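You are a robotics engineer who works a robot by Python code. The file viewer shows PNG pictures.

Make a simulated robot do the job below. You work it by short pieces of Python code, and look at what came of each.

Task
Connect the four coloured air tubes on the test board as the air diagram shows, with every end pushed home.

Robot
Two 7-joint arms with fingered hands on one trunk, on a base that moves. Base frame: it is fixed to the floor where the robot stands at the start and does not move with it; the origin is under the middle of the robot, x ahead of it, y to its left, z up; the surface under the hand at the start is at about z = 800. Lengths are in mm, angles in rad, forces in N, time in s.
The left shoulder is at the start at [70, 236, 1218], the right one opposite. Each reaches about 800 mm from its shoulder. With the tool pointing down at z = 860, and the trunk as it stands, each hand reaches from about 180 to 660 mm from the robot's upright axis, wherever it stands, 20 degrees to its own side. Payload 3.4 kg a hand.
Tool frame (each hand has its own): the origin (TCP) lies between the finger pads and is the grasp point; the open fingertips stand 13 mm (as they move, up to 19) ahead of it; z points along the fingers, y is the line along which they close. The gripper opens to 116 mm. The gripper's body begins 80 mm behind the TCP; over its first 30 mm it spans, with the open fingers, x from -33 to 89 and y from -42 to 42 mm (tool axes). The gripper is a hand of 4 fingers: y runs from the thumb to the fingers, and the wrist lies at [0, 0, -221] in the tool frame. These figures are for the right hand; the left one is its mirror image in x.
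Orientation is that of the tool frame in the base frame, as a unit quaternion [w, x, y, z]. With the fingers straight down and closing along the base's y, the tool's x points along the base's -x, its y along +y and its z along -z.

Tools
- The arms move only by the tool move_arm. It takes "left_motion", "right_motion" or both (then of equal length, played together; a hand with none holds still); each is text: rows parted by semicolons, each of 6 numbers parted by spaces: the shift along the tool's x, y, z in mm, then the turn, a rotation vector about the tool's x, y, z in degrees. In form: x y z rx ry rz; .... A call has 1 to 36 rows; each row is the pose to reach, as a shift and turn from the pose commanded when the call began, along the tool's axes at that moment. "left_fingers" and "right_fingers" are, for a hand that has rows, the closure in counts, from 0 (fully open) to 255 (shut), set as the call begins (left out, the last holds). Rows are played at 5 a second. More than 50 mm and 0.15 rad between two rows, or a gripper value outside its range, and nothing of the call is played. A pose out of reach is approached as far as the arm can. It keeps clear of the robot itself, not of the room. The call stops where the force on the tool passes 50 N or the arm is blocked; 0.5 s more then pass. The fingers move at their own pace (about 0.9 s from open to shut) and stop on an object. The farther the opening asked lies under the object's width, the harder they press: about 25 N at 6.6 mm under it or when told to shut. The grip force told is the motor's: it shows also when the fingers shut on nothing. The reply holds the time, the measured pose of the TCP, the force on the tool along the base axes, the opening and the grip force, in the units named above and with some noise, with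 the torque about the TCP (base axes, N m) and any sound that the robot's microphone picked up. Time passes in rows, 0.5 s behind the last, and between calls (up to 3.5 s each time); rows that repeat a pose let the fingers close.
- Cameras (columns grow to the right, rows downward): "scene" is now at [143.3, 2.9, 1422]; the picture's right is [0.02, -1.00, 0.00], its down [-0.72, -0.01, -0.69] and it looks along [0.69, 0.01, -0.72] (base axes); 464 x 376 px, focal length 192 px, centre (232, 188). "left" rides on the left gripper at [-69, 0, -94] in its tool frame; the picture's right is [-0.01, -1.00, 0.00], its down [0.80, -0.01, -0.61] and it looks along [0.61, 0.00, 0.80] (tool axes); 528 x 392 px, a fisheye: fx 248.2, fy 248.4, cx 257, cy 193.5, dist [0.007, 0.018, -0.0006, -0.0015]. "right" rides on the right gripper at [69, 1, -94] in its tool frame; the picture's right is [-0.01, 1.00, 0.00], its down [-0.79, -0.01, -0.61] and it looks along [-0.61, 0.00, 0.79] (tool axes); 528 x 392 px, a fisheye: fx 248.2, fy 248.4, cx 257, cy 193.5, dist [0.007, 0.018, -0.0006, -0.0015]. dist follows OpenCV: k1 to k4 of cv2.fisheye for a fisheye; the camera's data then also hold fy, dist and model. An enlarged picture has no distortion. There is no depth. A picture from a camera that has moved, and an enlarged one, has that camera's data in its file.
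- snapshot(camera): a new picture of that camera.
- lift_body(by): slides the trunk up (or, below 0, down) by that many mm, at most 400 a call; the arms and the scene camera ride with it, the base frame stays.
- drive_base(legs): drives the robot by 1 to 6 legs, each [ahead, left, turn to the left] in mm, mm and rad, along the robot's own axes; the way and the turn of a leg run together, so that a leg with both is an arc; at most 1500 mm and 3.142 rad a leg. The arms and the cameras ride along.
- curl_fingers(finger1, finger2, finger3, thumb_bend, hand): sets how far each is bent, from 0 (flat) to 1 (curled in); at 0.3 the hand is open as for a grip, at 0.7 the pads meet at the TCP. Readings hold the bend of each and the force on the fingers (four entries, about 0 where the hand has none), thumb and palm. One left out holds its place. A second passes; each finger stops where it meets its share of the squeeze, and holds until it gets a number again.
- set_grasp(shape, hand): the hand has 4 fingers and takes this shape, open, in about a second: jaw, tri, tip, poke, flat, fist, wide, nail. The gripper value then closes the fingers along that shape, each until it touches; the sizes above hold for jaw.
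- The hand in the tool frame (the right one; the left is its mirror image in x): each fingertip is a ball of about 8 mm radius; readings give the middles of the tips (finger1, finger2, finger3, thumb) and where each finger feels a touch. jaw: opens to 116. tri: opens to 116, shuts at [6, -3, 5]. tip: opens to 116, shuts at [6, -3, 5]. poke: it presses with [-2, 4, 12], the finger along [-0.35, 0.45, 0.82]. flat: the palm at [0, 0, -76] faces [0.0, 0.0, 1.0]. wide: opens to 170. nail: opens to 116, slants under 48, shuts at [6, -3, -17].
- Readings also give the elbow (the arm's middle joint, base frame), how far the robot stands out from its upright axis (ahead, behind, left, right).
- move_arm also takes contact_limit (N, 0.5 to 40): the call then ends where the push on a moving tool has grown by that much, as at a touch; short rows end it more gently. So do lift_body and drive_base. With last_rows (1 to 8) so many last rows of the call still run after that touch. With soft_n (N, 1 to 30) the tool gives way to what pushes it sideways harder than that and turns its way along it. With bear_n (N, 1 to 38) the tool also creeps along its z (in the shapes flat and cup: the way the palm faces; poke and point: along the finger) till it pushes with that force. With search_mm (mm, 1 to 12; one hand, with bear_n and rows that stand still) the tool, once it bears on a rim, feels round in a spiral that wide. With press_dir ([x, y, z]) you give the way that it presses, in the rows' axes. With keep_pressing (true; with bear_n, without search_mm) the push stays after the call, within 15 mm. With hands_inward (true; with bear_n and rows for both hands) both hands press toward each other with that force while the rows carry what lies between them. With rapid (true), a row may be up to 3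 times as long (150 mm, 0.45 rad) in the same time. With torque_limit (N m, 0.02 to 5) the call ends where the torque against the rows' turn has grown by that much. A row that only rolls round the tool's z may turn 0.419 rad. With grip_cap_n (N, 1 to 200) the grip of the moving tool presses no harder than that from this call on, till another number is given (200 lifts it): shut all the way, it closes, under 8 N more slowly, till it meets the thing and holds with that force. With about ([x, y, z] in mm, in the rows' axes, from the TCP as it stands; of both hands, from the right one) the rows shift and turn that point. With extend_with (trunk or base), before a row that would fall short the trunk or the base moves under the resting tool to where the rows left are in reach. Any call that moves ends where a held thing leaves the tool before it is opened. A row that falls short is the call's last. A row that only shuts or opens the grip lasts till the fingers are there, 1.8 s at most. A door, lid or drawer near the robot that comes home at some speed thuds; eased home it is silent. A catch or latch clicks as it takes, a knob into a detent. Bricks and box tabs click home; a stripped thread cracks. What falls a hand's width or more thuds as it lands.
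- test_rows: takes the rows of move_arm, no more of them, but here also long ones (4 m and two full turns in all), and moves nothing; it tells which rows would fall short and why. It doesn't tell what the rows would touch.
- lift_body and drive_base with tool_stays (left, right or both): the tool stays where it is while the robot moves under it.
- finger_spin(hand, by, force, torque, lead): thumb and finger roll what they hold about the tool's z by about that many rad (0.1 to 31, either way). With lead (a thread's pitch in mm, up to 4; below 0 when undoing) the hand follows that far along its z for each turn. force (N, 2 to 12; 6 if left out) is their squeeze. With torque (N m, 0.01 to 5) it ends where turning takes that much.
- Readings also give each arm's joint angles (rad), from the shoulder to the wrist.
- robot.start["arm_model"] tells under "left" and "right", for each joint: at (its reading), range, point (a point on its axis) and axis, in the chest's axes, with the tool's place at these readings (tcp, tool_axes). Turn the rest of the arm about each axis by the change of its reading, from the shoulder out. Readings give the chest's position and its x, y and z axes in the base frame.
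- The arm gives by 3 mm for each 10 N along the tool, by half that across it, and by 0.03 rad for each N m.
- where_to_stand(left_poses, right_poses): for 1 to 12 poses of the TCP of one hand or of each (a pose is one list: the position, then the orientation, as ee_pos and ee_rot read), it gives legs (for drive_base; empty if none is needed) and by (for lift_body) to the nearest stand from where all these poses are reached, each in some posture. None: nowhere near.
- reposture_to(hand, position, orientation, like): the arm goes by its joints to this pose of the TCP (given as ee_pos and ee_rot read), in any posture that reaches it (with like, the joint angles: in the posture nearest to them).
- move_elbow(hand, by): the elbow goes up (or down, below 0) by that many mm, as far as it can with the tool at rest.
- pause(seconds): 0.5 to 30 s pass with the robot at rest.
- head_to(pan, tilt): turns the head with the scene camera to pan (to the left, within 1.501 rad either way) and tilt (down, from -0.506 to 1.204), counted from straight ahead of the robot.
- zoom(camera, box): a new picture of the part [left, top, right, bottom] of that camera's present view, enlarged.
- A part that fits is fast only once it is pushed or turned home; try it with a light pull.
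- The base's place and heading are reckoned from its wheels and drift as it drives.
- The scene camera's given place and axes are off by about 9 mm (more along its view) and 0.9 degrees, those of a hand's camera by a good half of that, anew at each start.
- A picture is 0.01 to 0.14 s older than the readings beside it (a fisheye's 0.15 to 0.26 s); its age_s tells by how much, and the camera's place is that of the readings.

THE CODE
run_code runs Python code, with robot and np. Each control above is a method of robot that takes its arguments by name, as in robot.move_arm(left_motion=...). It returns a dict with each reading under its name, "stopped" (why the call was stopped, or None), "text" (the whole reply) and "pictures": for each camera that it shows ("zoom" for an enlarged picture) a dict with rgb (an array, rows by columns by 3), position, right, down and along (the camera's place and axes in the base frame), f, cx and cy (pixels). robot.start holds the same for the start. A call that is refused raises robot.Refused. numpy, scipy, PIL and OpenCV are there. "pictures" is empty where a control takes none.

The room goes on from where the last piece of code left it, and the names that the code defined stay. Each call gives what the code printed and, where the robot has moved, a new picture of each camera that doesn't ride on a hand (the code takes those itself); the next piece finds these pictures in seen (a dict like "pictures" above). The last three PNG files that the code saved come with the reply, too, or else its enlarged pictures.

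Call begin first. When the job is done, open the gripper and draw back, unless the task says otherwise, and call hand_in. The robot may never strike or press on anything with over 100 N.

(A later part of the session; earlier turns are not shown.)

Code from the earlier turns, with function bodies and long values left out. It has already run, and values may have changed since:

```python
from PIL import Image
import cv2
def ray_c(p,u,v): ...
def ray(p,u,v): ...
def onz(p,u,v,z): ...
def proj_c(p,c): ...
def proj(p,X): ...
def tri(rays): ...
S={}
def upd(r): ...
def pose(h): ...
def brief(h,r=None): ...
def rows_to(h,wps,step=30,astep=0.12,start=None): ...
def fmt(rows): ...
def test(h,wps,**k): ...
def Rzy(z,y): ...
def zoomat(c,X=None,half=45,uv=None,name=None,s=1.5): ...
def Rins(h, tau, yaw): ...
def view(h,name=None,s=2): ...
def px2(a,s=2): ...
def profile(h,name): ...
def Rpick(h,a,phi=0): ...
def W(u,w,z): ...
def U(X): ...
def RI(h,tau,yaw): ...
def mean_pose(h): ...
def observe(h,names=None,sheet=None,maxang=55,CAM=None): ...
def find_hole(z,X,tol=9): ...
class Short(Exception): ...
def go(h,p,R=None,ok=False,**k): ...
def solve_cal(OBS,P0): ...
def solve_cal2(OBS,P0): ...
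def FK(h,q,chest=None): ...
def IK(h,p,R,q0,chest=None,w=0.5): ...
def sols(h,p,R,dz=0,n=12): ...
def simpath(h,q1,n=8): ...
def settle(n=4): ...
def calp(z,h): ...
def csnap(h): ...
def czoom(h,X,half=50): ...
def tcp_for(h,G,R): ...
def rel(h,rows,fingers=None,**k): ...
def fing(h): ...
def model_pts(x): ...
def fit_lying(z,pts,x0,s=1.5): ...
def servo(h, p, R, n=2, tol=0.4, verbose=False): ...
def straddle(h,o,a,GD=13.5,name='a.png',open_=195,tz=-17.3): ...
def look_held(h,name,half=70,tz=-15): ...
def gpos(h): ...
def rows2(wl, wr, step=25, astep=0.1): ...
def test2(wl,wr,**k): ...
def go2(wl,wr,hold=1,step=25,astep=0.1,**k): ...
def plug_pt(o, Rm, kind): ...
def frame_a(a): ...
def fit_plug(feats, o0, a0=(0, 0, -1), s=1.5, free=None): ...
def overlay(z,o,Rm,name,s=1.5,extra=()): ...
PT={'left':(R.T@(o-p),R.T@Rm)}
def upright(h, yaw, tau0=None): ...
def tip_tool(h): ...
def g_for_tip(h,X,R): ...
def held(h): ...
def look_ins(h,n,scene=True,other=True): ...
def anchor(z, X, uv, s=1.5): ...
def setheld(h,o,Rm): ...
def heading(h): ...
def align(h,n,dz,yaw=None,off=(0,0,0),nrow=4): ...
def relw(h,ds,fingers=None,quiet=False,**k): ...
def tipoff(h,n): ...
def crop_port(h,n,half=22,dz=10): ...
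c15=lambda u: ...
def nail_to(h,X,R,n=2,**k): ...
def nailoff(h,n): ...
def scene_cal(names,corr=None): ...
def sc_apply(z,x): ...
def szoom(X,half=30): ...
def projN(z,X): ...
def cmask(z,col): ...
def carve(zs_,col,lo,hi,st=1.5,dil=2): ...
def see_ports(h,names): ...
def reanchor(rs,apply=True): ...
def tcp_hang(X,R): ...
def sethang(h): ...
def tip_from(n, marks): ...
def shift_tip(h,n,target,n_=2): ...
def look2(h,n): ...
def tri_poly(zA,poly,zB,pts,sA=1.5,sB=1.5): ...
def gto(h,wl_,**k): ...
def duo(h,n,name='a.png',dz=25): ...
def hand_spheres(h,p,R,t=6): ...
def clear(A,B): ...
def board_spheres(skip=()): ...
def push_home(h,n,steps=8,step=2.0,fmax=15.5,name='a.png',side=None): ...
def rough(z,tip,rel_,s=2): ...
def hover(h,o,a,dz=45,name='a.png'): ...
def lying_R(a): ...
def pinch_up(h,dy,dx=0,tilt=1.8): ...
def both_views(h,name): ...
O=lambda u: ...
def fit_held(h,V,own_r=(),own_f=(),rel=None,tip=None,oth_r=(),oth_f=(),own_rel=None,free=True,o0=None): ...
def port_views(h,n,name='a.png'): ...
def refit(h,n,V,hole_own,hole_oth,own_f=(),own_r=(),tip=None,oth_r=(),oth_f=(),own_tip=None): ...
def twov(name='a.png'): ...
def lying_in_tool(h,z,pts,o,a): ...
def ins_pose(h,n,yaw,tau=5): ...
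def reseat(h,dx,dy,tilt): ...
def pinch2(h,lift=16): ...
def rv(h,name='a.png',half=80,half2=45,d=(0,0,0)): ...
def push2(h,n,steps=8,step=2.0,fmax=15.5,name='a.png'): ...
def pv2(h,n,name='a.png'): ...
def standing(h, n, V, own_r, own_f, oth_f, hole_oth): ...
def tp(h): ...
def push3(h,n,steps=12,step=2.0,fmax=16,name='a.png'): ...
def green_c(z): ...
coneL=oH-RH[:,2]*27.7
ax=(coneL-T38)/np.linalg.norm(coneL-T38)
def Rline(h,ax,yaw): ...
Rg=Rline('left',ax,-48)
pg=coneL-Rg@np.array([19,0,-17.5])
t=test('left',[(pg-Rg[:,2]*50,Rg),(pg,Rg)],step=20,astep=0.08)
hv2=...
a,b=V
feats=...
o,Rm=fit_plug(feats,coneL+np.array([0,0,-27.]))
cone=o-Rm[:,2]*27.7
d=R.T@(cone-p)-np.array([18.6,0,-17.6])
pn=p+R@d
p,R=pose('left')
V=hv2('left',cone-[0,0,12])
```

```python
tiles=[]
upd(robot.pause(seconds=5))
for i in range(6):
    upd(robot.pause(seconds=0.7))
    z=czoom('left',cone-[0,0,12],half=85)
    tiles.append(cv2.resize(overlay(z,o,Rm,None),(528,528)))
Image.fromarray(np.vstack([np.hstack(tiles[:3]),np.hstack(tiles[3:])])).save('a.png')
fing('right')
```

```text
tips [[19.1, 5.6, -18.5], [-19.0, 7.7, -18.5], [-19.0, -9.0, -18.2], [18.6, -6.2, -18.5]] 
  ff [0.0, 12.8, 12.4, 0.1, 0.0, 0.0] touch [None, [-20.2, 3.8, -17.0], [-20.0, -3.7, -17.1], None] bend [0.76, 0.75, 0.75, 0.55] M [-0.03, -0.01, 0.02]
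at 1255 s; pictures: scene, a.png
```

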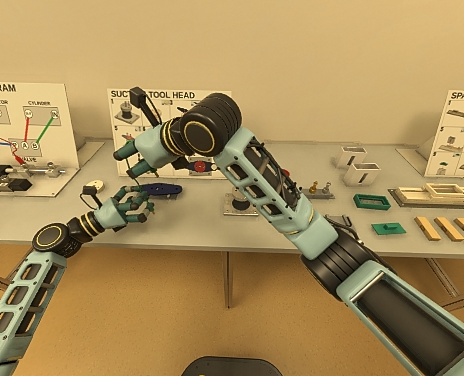

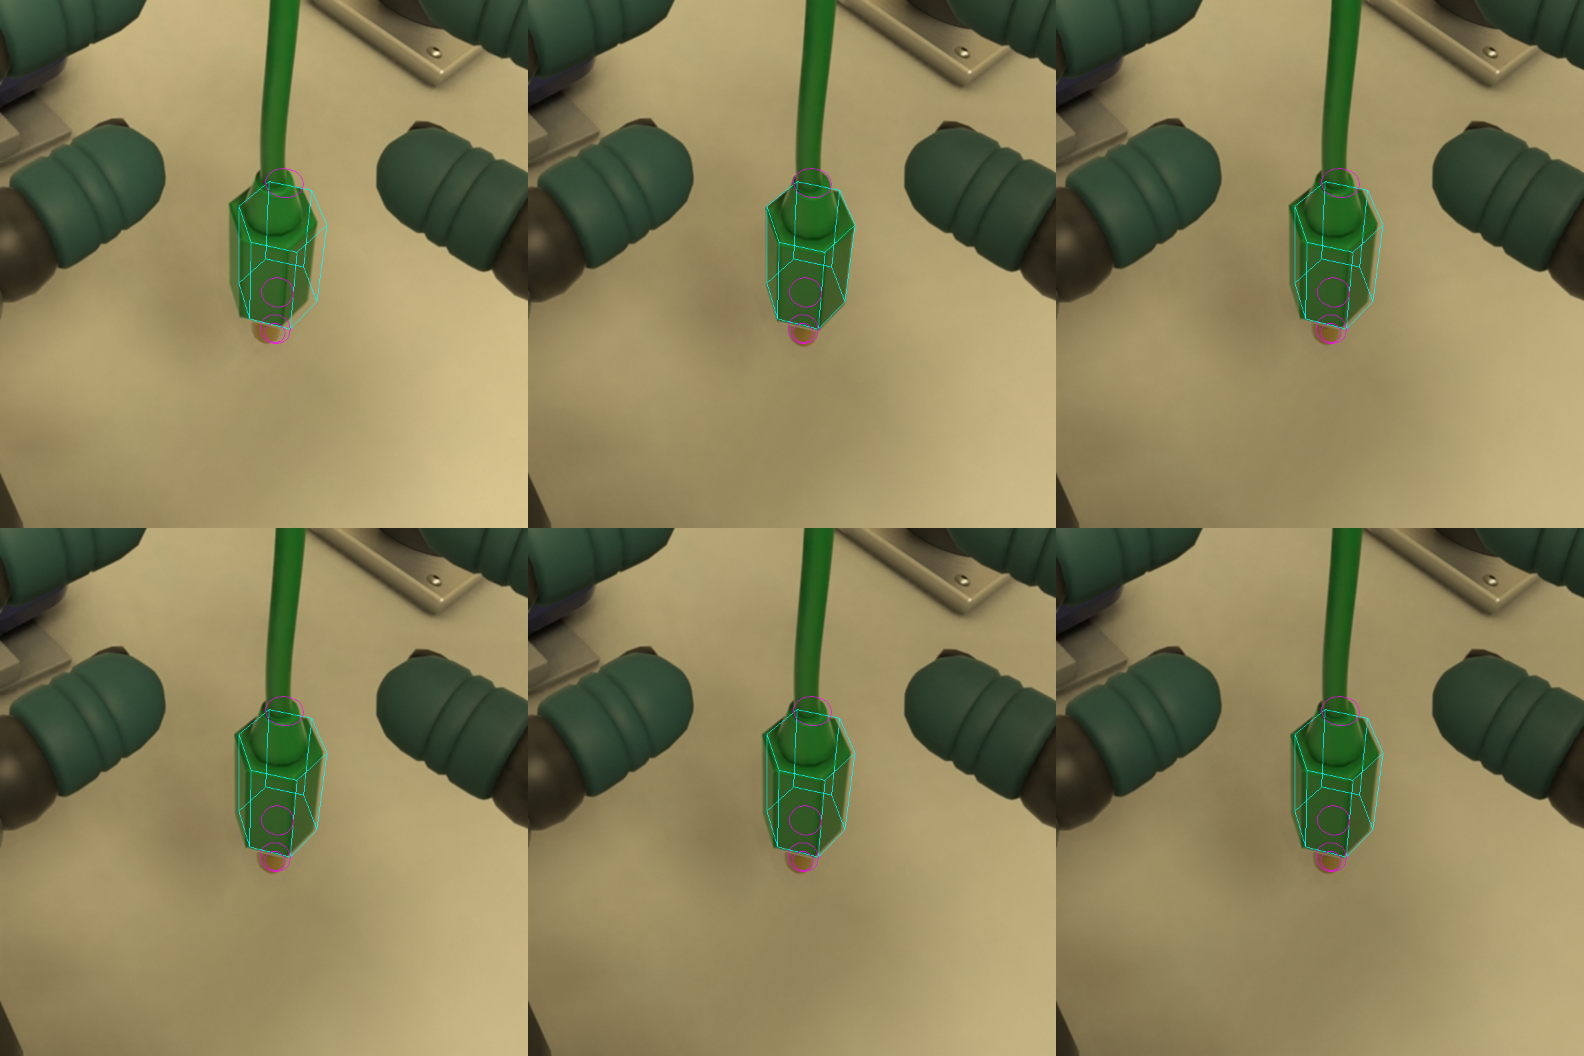

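```python
settle(3)
V=hv2('left',cone-[0,0,12]); fing('left'); p,R=pose('left'); print(R.T@(cone-p))
```

```text
tips [[-19.3, 25.4, -17.0], [19.0, 24.8, -17.0], [19.1, -24.3, -17.4], [-18.6, -25.5, -17.0]] 
  ff [0.0, 0.0, 0.1, 0.1, 0.1, 0.1] touch [None, [18.4, 3.0, -15.5], [19.7, -2.8, -15.1], None] bend [0.62, 0.61, 0.62, 0.48] M [-0.01, 0.0, -0.02]
[ 18.61  -1.41 -18.18]
at 1256 s; pictures: scene, a.png
```

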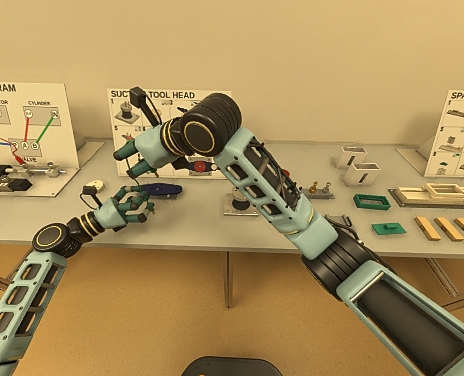

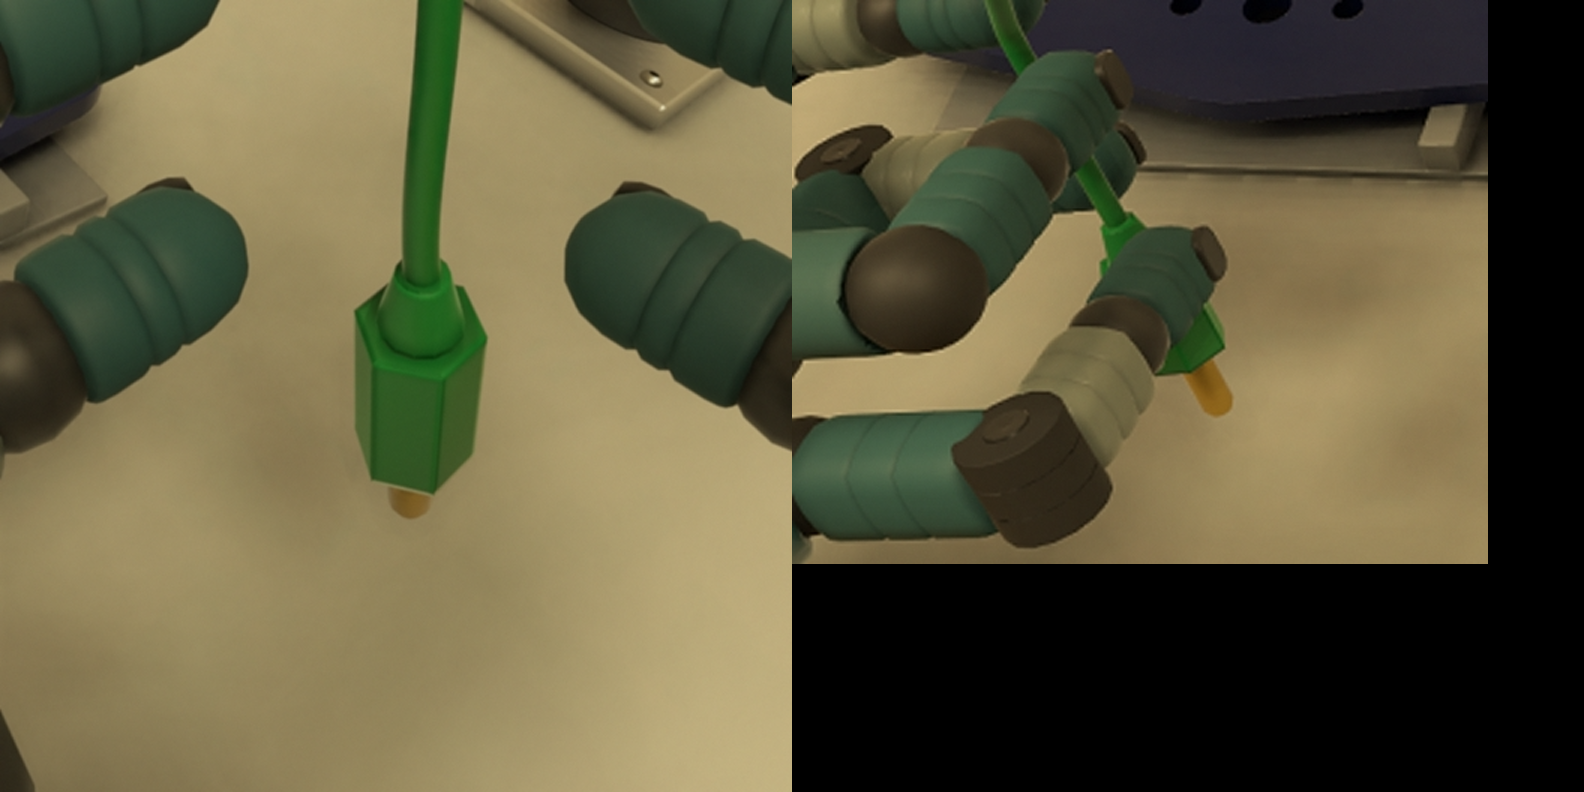

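```python
a,b=V
feats=[(a,'r',u) for u in [(355,312),(372,366),(443,379),(487,339),(467,287)]]+[(a,'f',u) for u in [(372,478),(434,492),(474,453)]]+[(a,'tip',(409,501))]
p,R=pose('left')
o,Rm=fit_plug(feats,o)
cone=o-Rm[:,2]*27.7; ct=R.T@(cone-p)
print('cone',U(cone),'in tool',ct,'axis in tool',R.T@Rm[:,2])
if abs(ct[0]-18.6)<1.3 and abs(ct[2]+17.6)<1.0 and abs(ct[1])<2.5:
    rel('left',[[0]*6]*12,fingers=255,grip_cap_n=15); fing('left'); fing('right')
    upd(robot.pause(seconds=2)); fing('left')
    V=hv2('left',cone-[0,0,12])
```

```text
fit res [0.8 1.1 0.8 0.4 1.9 0.5 1.2 0.4 0.9] view off [0. 0. 0.] tip [ 512.13 -518.41  843.11] axis [-0.2  -0.24 -0.95] tilt 18.4
cone [ 520.5  -508.16  882.86] in tool [ 19.02  -1.15 -18.14] axis in tool [ 1.   -0.01  0.  ]
left t 1259.8 stop None p [ 637.8 -385.3  901.4] z [ 0.82 -0.57  0.04] y [ 0.55  0.78 -0.31] F [0.0, 0.4, -1.0] w 0.2 gf 15.3
  tips [[-20.0, 9.3, -17.6], [19.0, 8.2, -17.3], [19.0, -9.3, -17.1], [-19.2, -7.7, -17.6]] 
  ff [0.0, 7.8, 8.0, 0.1, 0.0, 0.0] touch [None, [19.8, 2.5, -19.6], [19.2, -3.7, -18.7], None] bend [0.75, 0.75, 0.75, 0.53] M [0.03, -0.03, 0.0]
  tips [[19.1, 5.6, -18.5], [-19.0, 7.7, -18.5], [-19.0, -9.0, -18.2], [18.6, -6.2, -18.5]] 
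  ff [0.0, 12.7, 12.4, 0.0, 0.1, 0.0] touch [None, [-20.8, 3.1, -17.0], [-20.6, -3.8, -17.1], None] bend [0.76, 0.75, 0.75, 0.55] M [-0.01, 0.01, -0.03]
  tips [[-20.0, 9.3, -17.6], [19.0, 8.2, -17.3], [19.0, -9.3, -17.1], [-19.2, -7.7, -17.6]] 
  ff [0.1, 7.9, 8.0, 0.0, 0.0, 0.0] touch [None, [20.2, 2.6, -18.1], [19.2, -2.4, -18.7], None] bend [0.75, 0.75, 0.75, 0.53] M [0.01, 0.0, -0.01]
at 1262 s; pictures: scene, a.png
```

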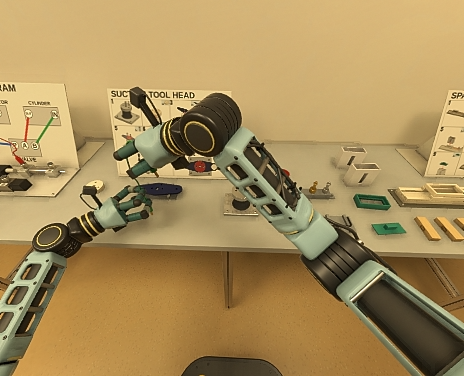

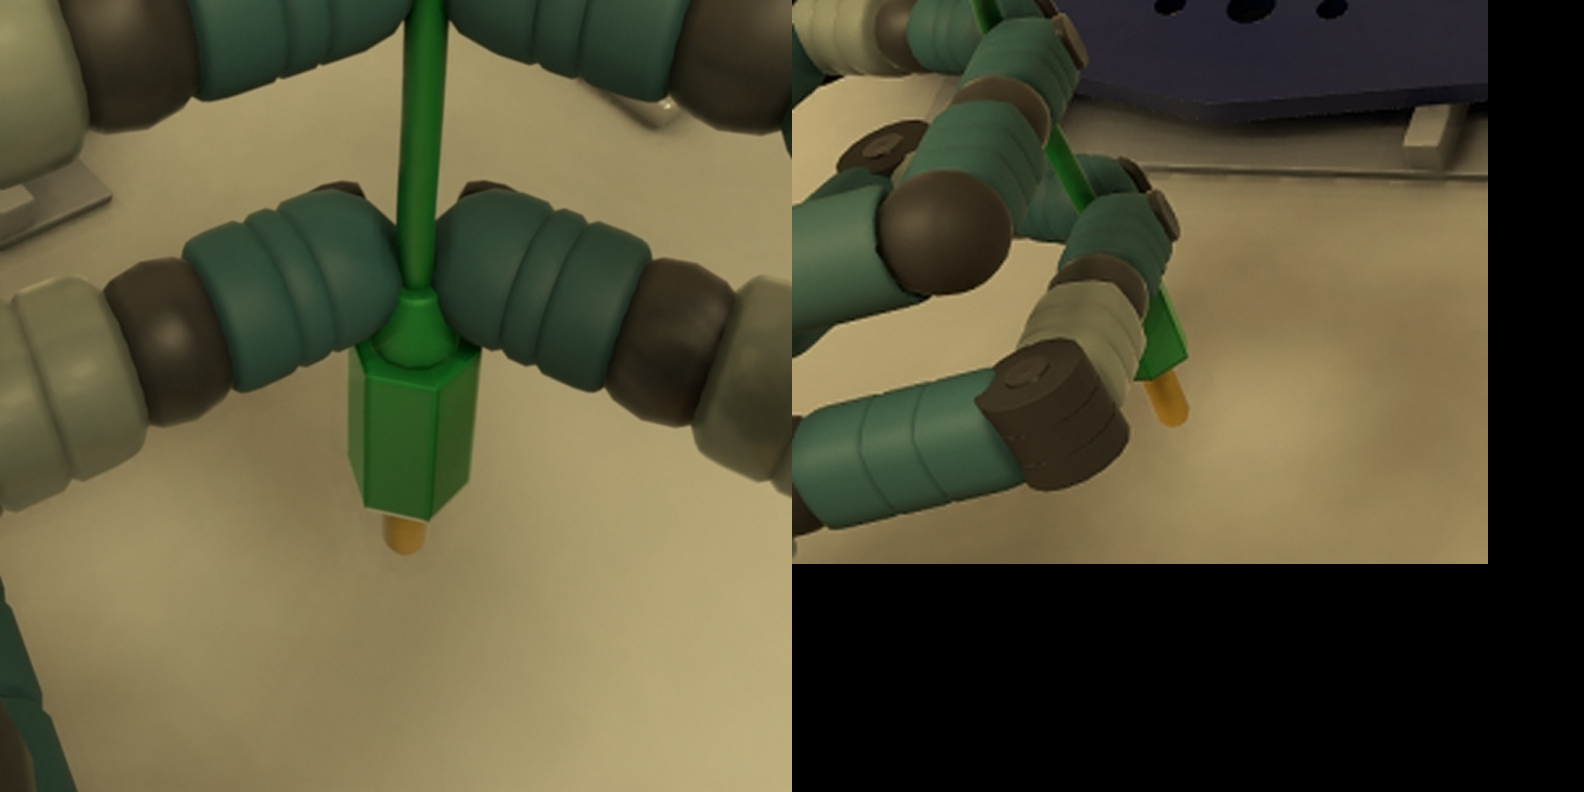

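```python
a,b=V
feats=[(a,'r',u) for u in [(364,376),(439,391)]]+[(a,'f',u) for u in [(349,455),(365,507),(430,521),(470,480)]]+[(a,'tip',(404,538))]
o,Rm=fit_plug(feats,o); setheld('left',o,Rm); print('cone',PT['left'][0]-PT['left'][1][:,2]*27.7)
T=[]
for i in range(10):
    upd(robot.pause(seconds=0.5)); T.append([S['left_touch'][1],S['left_touch'][2]])
print(np.mean(T,0),S['left_finger forces'])
print(S['left_joint angles'],S['right_joint angles'],U(gpos('left')),U(gpos('right')))
V=hv2('left',cone-[0,0,12])
```

```text
fit res [1.6 0.9 0.8 0.6 0.6 0.1 0.7] view off [0. 0. 0.] tip [ 509.47 -512.85  843.47] axis [-0.26 -0.18 -0.95] tilt 18.1
in tool [ 45.61   0.18 -22.66] [ 1.   -0.   -0.09]
cone [ 18.02   0.27 -20.27]
[[ 20.06   2.83 -18.88]
 [ 19.99  -2.97 -19.19]] [0.1, 7.8, 7.9, 0.1, 0.1, 0.1]
[-0.175, 0.567, 0.208, 1.841, 2.084, -0.862, 0.487] [1.0, -0.188, -0.775, 1.607, 0.721, -1.285, 1.628] [ 521.71 -507.92  882.59] [ 500.79 -564.67 1046.52]
at 1267 s; pictures: scene, a.png
```

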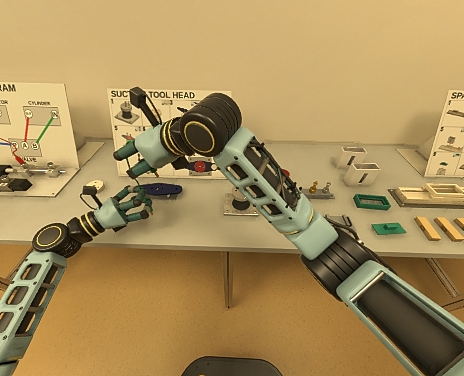

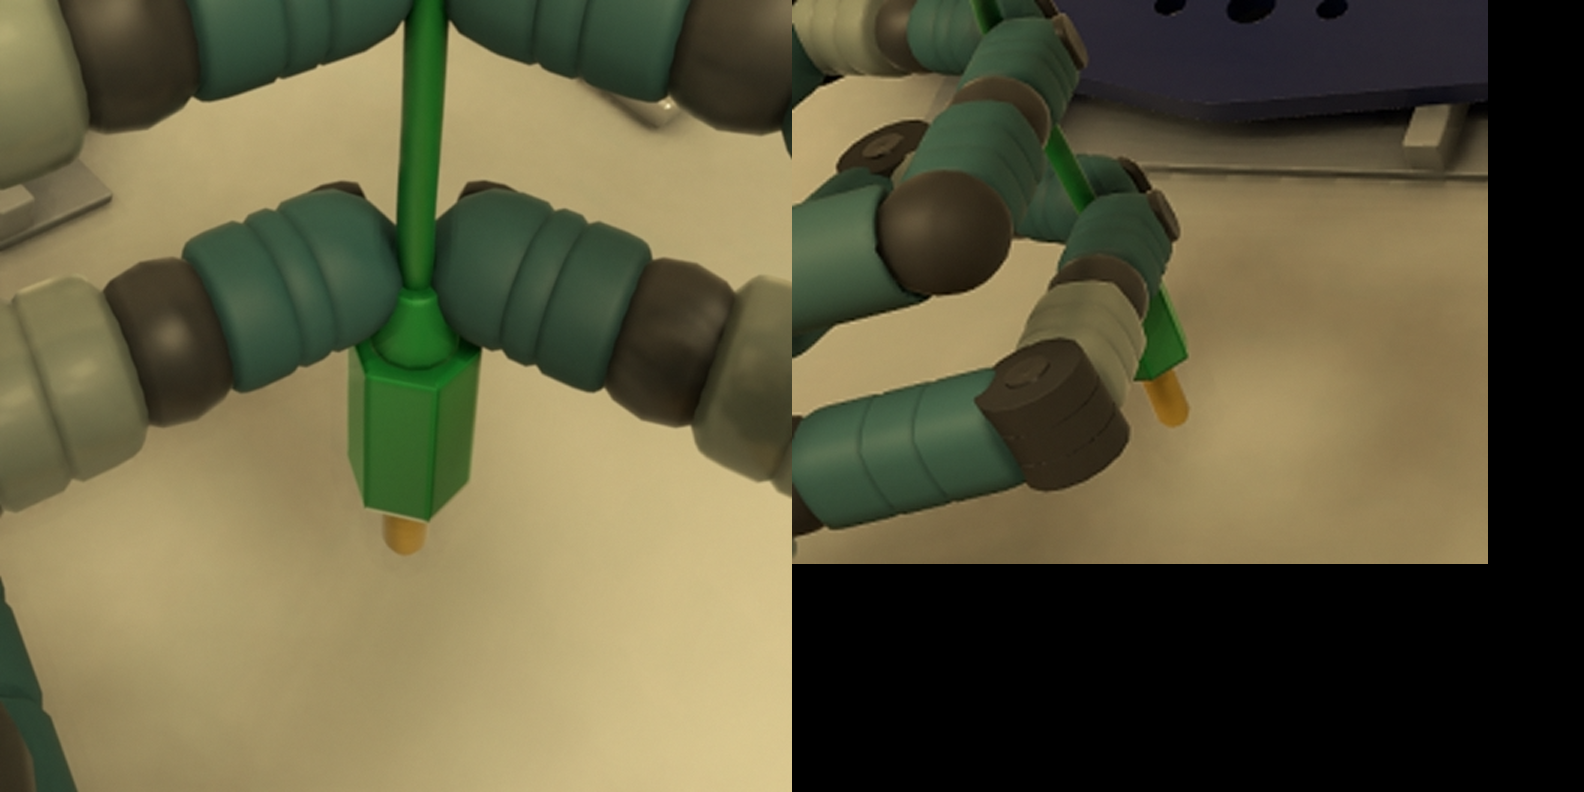

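```python
p,R=pose('left')
rel('left',[[0]*6]*6,fingers=180)
pn=p+R@np.array([0.3,-0.7,-1.9])
rel('left',[[0.3,-0.7,-1.9,0,0,0]]*3)
servo('left',pn,R,n=2,tol=0.5)
upd(robot.pause(seconds=8)); settle(4)
p,R=pose('left'); print('cone in tool',R.T@(cone-p))
V=hv2('left',cone-[0,0,12])
```

```text
left t 1268.9 stop None p [ 637.8 -385.3  901.4] z [ 0.82 -0.57  0.05] y [ 0.56  0.77 -0.31] F [1.1, -0.2, -0.6] w 34.4 gf 0.1
left t 1269.6 stop None p [ 636.  -385.4  903.4] z [ 0.82 -0.57  0.05] y [ 0.56  0.77 -0.31] F [1.0, -0.1, -0.6] w 34.4 gf 0.2
cone in tool [ 17.2    1.19 -16.04]
at 1286 s; pictures: scene, a.png
```

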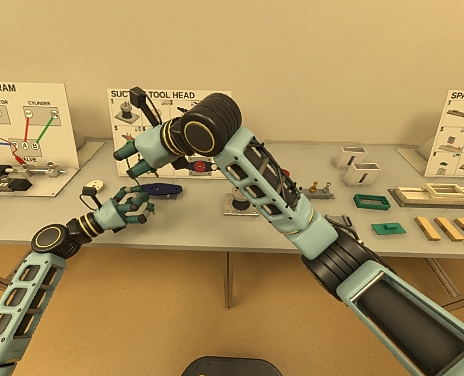

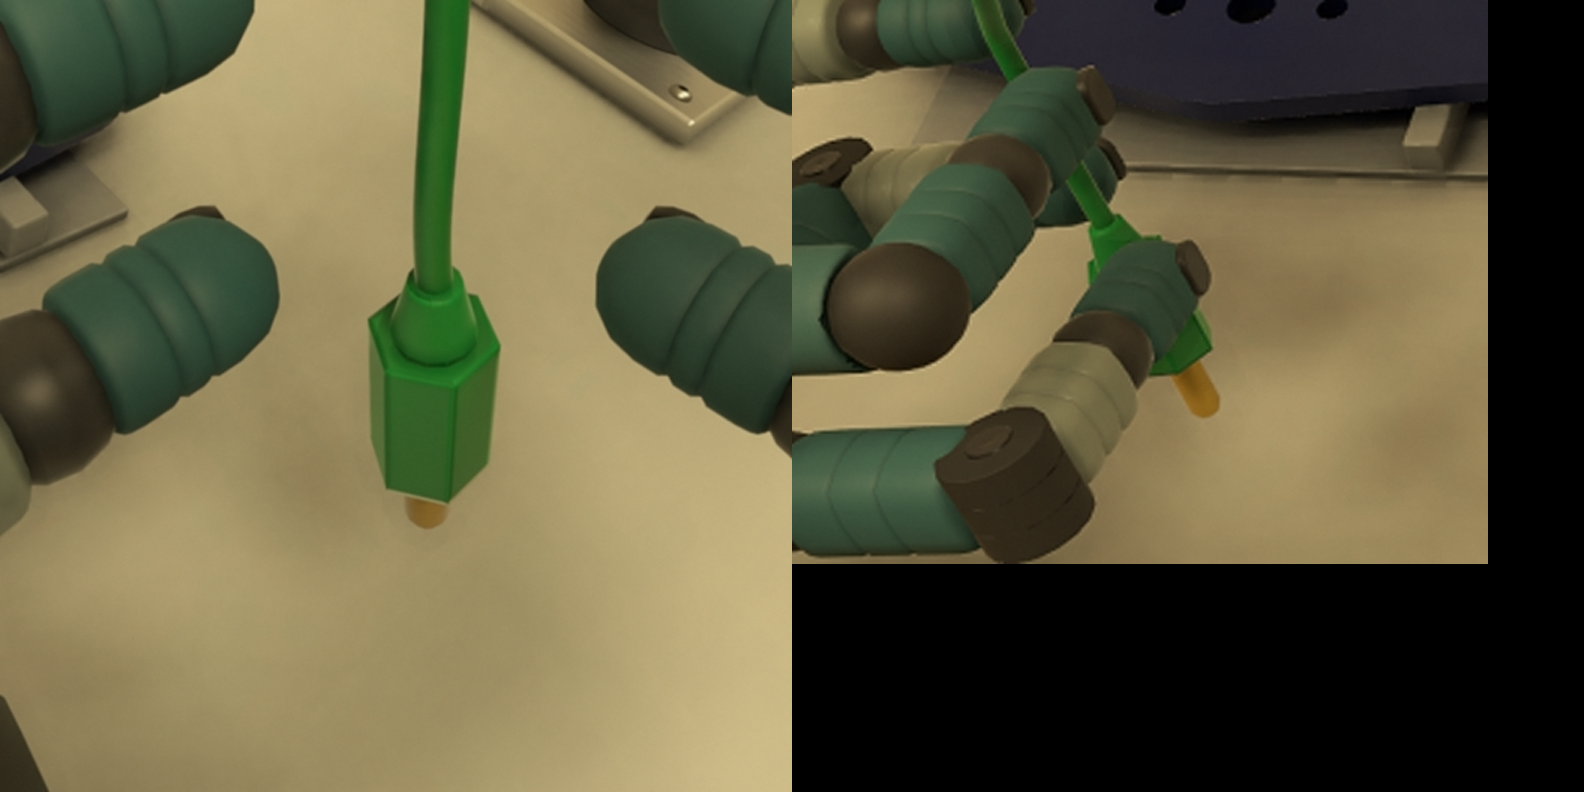

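```python
a,b=V
feats=[(a,'r',u) for u in [(368,320),(385,374),(456,387),(500,346),(478,296)]]+[(a,'f',u) for u in [(386,488),(448,503),(489,461)]]+[(a,'tip',(427,512))]
p,R=pose('left')
o,Rm=fit_plug(feats,cone+np.array([0,0,-27]))
cone=o-Rm[:,2]*27.7; ct=R.T@(cone-p)
print('cone',U(cone),'in tool',ct,'axis in tool',R.T@Rm[:,2])
d=ct-np.array([18.6,0,-16.3]); print(d)
rel('left',[np.r_[d*[1,0.5,1],0,0,0]]*3); settle(4)
p,R=pose('left'); ct=R.T@(cone-p); print('in tool',ct)
upd(robot.pause(seconds=4)); settle(3)
V=hv2('left',cone-[0,0,12])
```

```text
fit res [0.2 0.7 0.6 0.2 0.5 0.6 0.1 0.8 0.7] view off [0. 0. 0.] tip [ 511.47 -518.65  842.49] axis [-0.2  -0.25 -0.95] tilt 18.5
cone [ 519.93 -508.39  882.22] in tool [ 17.97   0.83 -16.28] axis in tool [ 1.   -0.01  0.01]
[-0.63  0.83  0.02]
left t 1286.3 stop None p [ 633.9 -386.1  901.4] z [ 0.82 -0.57  0.04] y [ 0.55  0.78 -0.3 ] F [-0.2, 0.3, 0.2] w 34.4 gf 0.2
in tool [ 19.22   1.31 -15.53]
at 1294 s; pictures: scene, a.png
```

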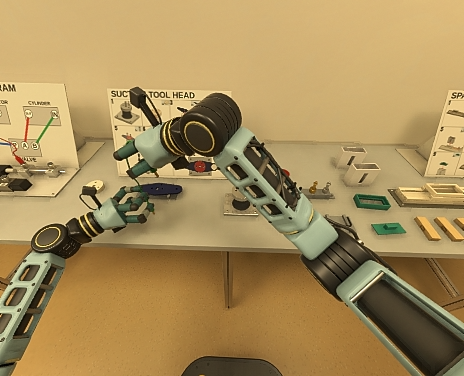

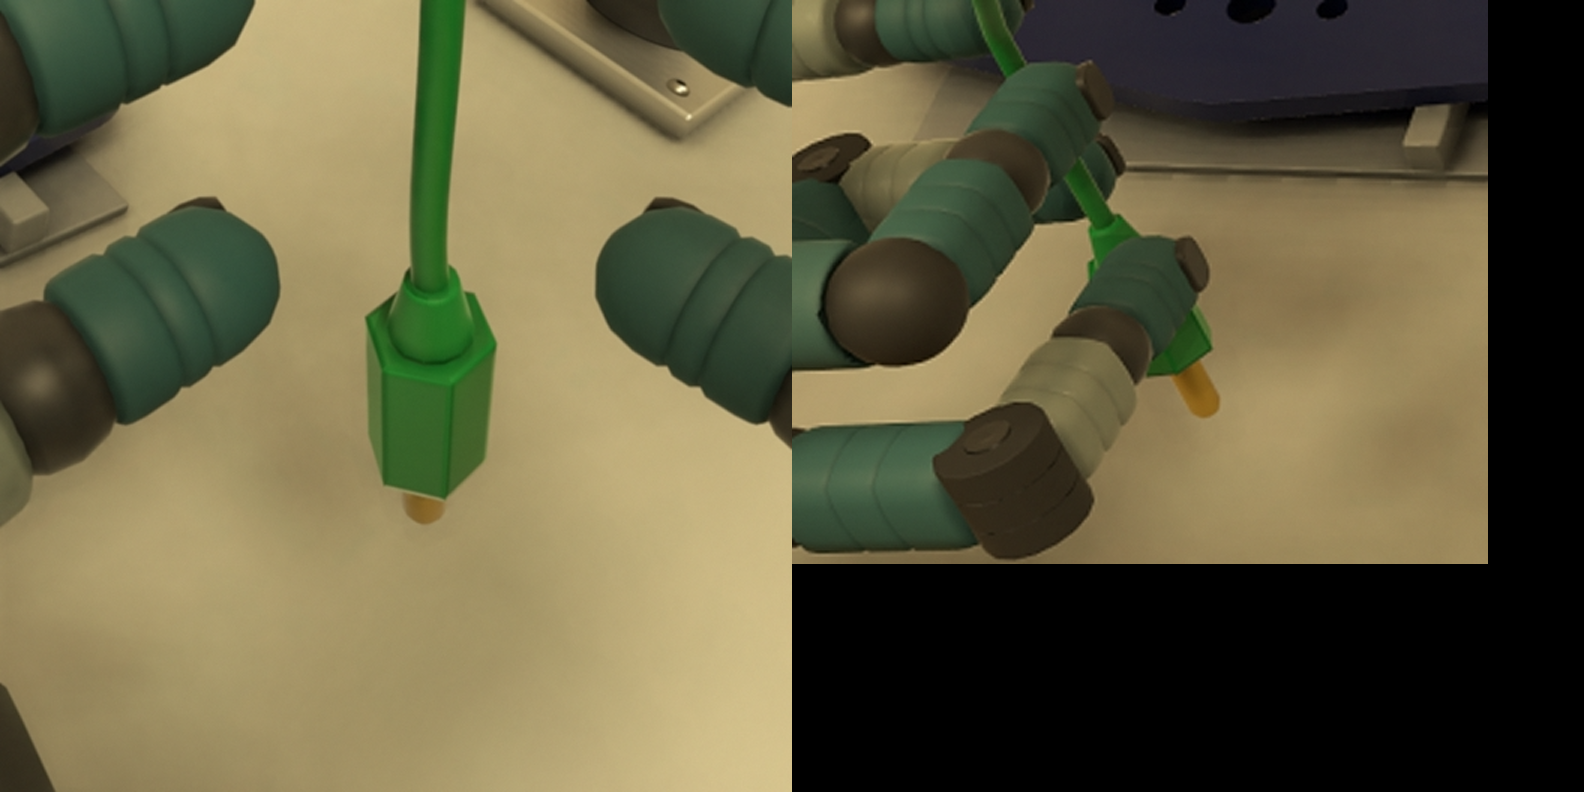

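```python
rel('left',[[0]*6]*12,fingers=255,grip_cap_n=15); fing('left')
def tmean(h,n=8):
    T=[];TP=[]
    for i in range(n):
        upd(robot.pause(seconds=0.5))
        t=S.get(h+'_touch') or [None]*4
        if t[1] and t[2]: T.append([t[1],t[2]])
        TP.append(S[h+'_fingertips'][1:3])
    print(h,'touch',np.mean(T,0).round(1).tolist() if T else None,'tips',np.mean(TP,0).round(1).tolist(),S[h+'_finger forces'][:4])
tmean('left')
V=hv2('left',cone-[0,0,12])
```

```text
left t 1297.8 stop None p [ 633.9 -386.1  901.5] z [ 0.82 -0.57  0.04] y [ 0.55  0.78 -0.3 ] F [-0.2, 0.2, -0.8] w 0.1 gf 15.4
  tips [[-19.5, 9.5, -17.4], [18.7, 7.9, -16.8], [19.9, -7.8, -17.2], [-19.5, -7.2, -17.3]] 
  ff [0.0, 4.5, 4.8, 0.0, 0.0, 0.1] touch [None, [20.0, 3.1, -17.7], [19.4, -3.2, -18.6], None] bend [0.75, 0.75, 0.75, 0.54] M [0.0, 0.02, 0.02]
left touch [[20.1, 3.2, -17.3], [20.1, -2.8, -18.1]] tips [[18.7, 7.9, -16.8], [19.9, -7.8, -17.2]] [0.1, 4.5, 4.9, 0.0]
at 1302 s; pictures: scene, a.png
```

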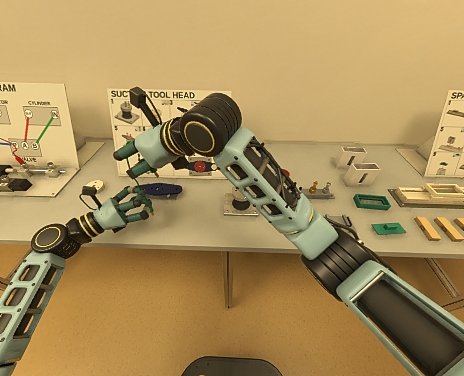

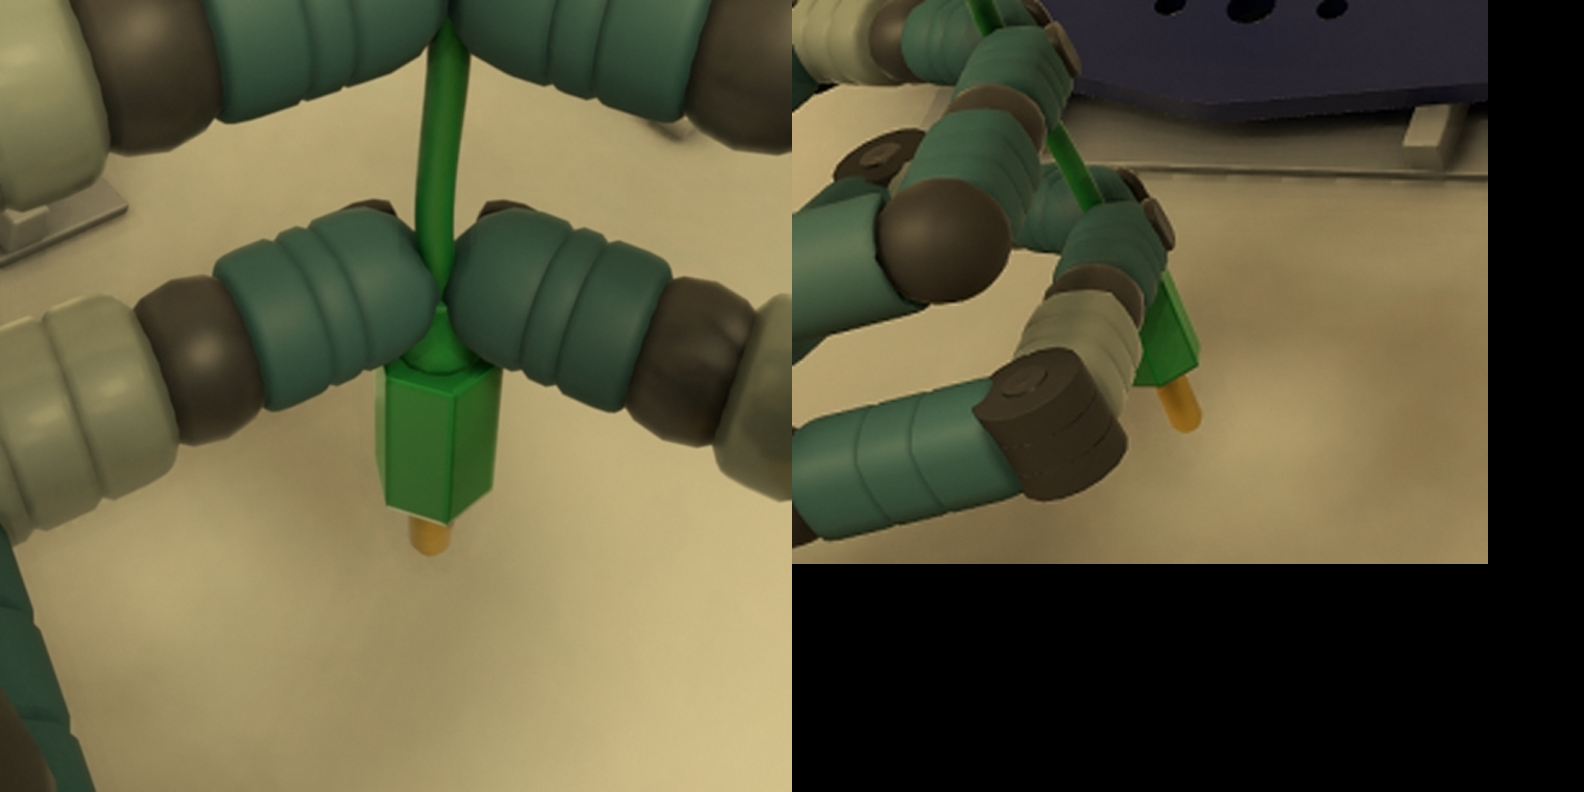

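```python
a,b=V
feats=[(a,'r',u) for u in [(387,380),(455,396)]]+[(a,'f',u) for u in [(376,457),(386,504),(448,523),(492,487)]]+[(a,'tip',(430,539))]
o,Rm=fit_plug(feats,o); setheld('left',o,Rm); print('cone',PT['left'][0]-PT['left'][1][:,2]*27.7)
Image.fromarray(overlay(a,o,Rm,None)).save('b.png')
print(S['left_opening'] if 'left_opening' in S else [k for k in S])
```

```text
fit res [0.4 0.5 1.5 1.5 0.3 0.7 0.1] view off [0. 0. 0.] tip [ 507.61 -516.65  840.57] axis [-0.26 -0.18 -0.95] tilt 18.3
in tool [ 49.1    0.1  -18.15] [ 1.   -0.01 -0.08]
cone [ 21.49   0.3  -15.88]
['stopped', 'text', 'time_s', 'left_ee_pos', 'left_ee_rot', 'left_contact_force', 'left_moment', 'left_gripper_width', 'left_finger_force', 'left_shape', 'left_bend', 'left_finger forces', 'left_fingertips', 'left_joint angles', 'left_elbow', 'right_ee_pos', 'right_ee_rot', 'right_contact_force', 'right_moment', 'right_gripper_width', 'right_finger_force', 'right_shape', 'right_bend', 'right_finger forces', 'right_fingertips', 'right_joint angles', 'right_elbow', 'trunk travel left (down, up)', 'robot x, y, heading', 'stands out', 'chest position', 'chest axes', 'head pan, tilt', 'arm_model', 'left_mean force', 'right_mean force', "left joints allow a turn about the tool's z of", "right joints allow a turn about the tool's z of", 'left hand out of reach, approached as far as the arm can', 'right hand out of reach, approached as far as the arm can', 'left_Fm', 'left_tips', 'right_Fm', 'right_tips', 'right_touch', 'stopped in row 13 (right hand)', 'stopped in row 6 (right hand)', 'stopped in row 10 (left hand)', 'left_touch', 'stopped in row 14 (left hand)', 'heard', 'stopped in row 12 (right hand)', 'stopped in row 12 (left hand)', 'stopped in row 8 (right hand)', 'stopped in row 7 (left hand)', 'stopped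 in row 11 (right hand)']
at 1302 s; pictures: b.png
```

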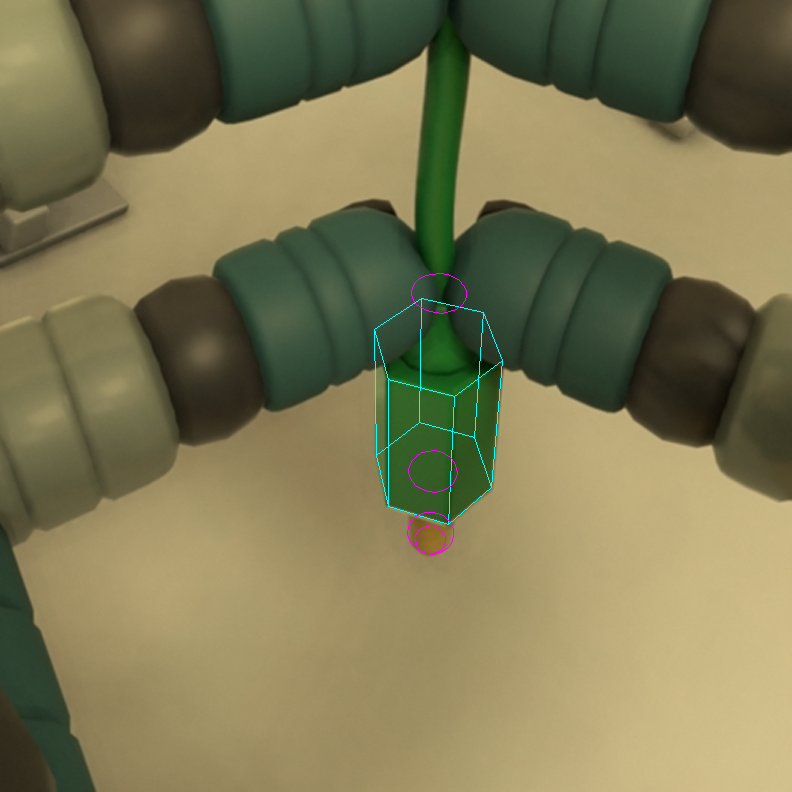

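```python
rel('left',[[0]*6]*6,fingers=180)
rel('left',[[1.2,0.5,0.2,0,0,0]]*3)
upd(robot.pause(seconds=9)); settle(4)
p,R=pose('left'); ct=R.T@(cone-p); print('in tool',ct)
V=hv2('left',cone-[0,0,12])
```

```text
left t 1303.9 stop None p [ 633.9 -386.1  901.5] z [ 0.82 -0.57  0.04] y [ 0.55  0.78 -0.3 ] F [-0.2, 0.4, 0.0] w 33.9 gf 0.1
left t 1304.6 stop None p [ 634.8 -386.4  900.9] z [ 0.82 -0.57  0.04] y [ 0.55  0.78 -0.3 ] F [-0.2, 0.7, -0.6] w 33.9 gf 0.0
in tool [ 18.6    0.83 -16.41]
at 1316 s; pictures: scene, a.png
```

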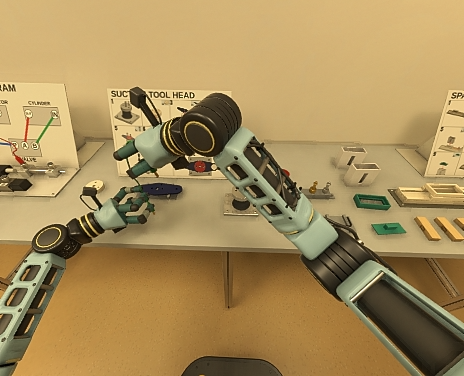

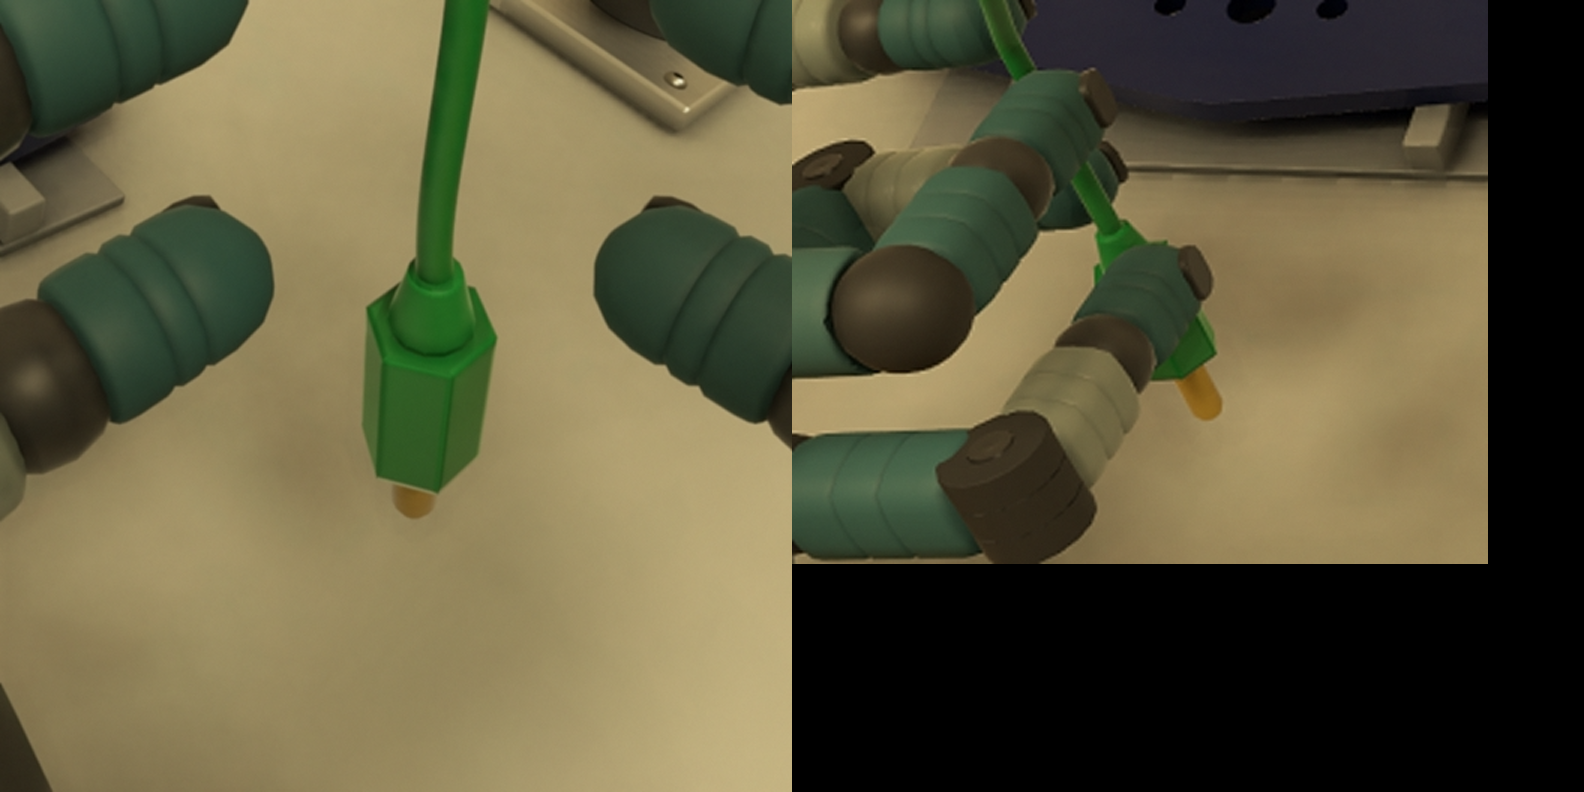

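```python
a,b=V
feats=[(a,'r',u) for u in [(367,308),(381,363),(452,377),(496,337),(476,287)]]+[(a,'f',u) for u in [(363,424),(377,476),(438,492),(479,453)]]+[(a,'tip',(413,502))]
p,R=pose('left')
o,Rm=fit_plug(feats,cone+np.array([0,0,-27]))
cone=o-Rm[:,2]*27.7; ct=R.T@(cone-p)
print('cone',U(cone),'in tool',ct,'axis in tool',R.T@Rm[:,2])
```

```text
fit res [0.6 1.5 0.4 0.6 1.  0.5 0.5 0.5 0.4 0.9] view off [0. 0. 0.] tip [ 512.25 -518.04  842.23] axis [-0.18 -0.22 -0.96] tilt 16.4
cone [ 519.84 -508.94  882.42] in tool [ 18.56   0.36 -16.06] axis in tool [1.   0.03 0.  ]
at 1316 s; pictures: none, as the robot has not moved
```

```python
rel('left',[[0]*6]*12,fingers=255,grip_cap_n=15); fing('left')
tmean('left'); tmean('right',4)
V=hv2('left',cone-[0,0,12])
```

```text
left t 1319.3 stop None p [ 634.8 -386.4  900.8] z [ 0.82 -0.57  0.04] y [ 0.55  0.78 -0.3 ] F [0.4, 0.1, 0.5] w 0.3 gf 14.8
  tips [[-19.3, 7.6, -16.0], [18.7, 8.5, -17.4], [19.0, -7.3, -17.3], [-18.3, -5.8, -17.3]] 
  ff [0.0, 11.3, 11.3, 0.0, 0.0, 0.0] touch [None, [20.0, 4.2, -16.0], [19.8, -3.0, -15.8], None] bend [0.75, 0.75, 0.75, 0.55] M [0.02, -0.02, -0.01]
left touch [[20.0, 4.0, -16.1], [19.8, -2.9, -16.0]] tips [[18.7, 8.5, -17.4], [19.0, -7.3, -17.3]] [0.0, 11.8, 11.8, 0.1]
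right touch [[-20.0, 3.2, -16.0], [-20.2, -3.8, -15.9]] tips [[-19.0, 7.7, -18.5], [-19.3, -7.6, -17.7]] [0.0, 12.2, 12.0, 0.0]
at 1325 s; pictures: scene, a.png
```

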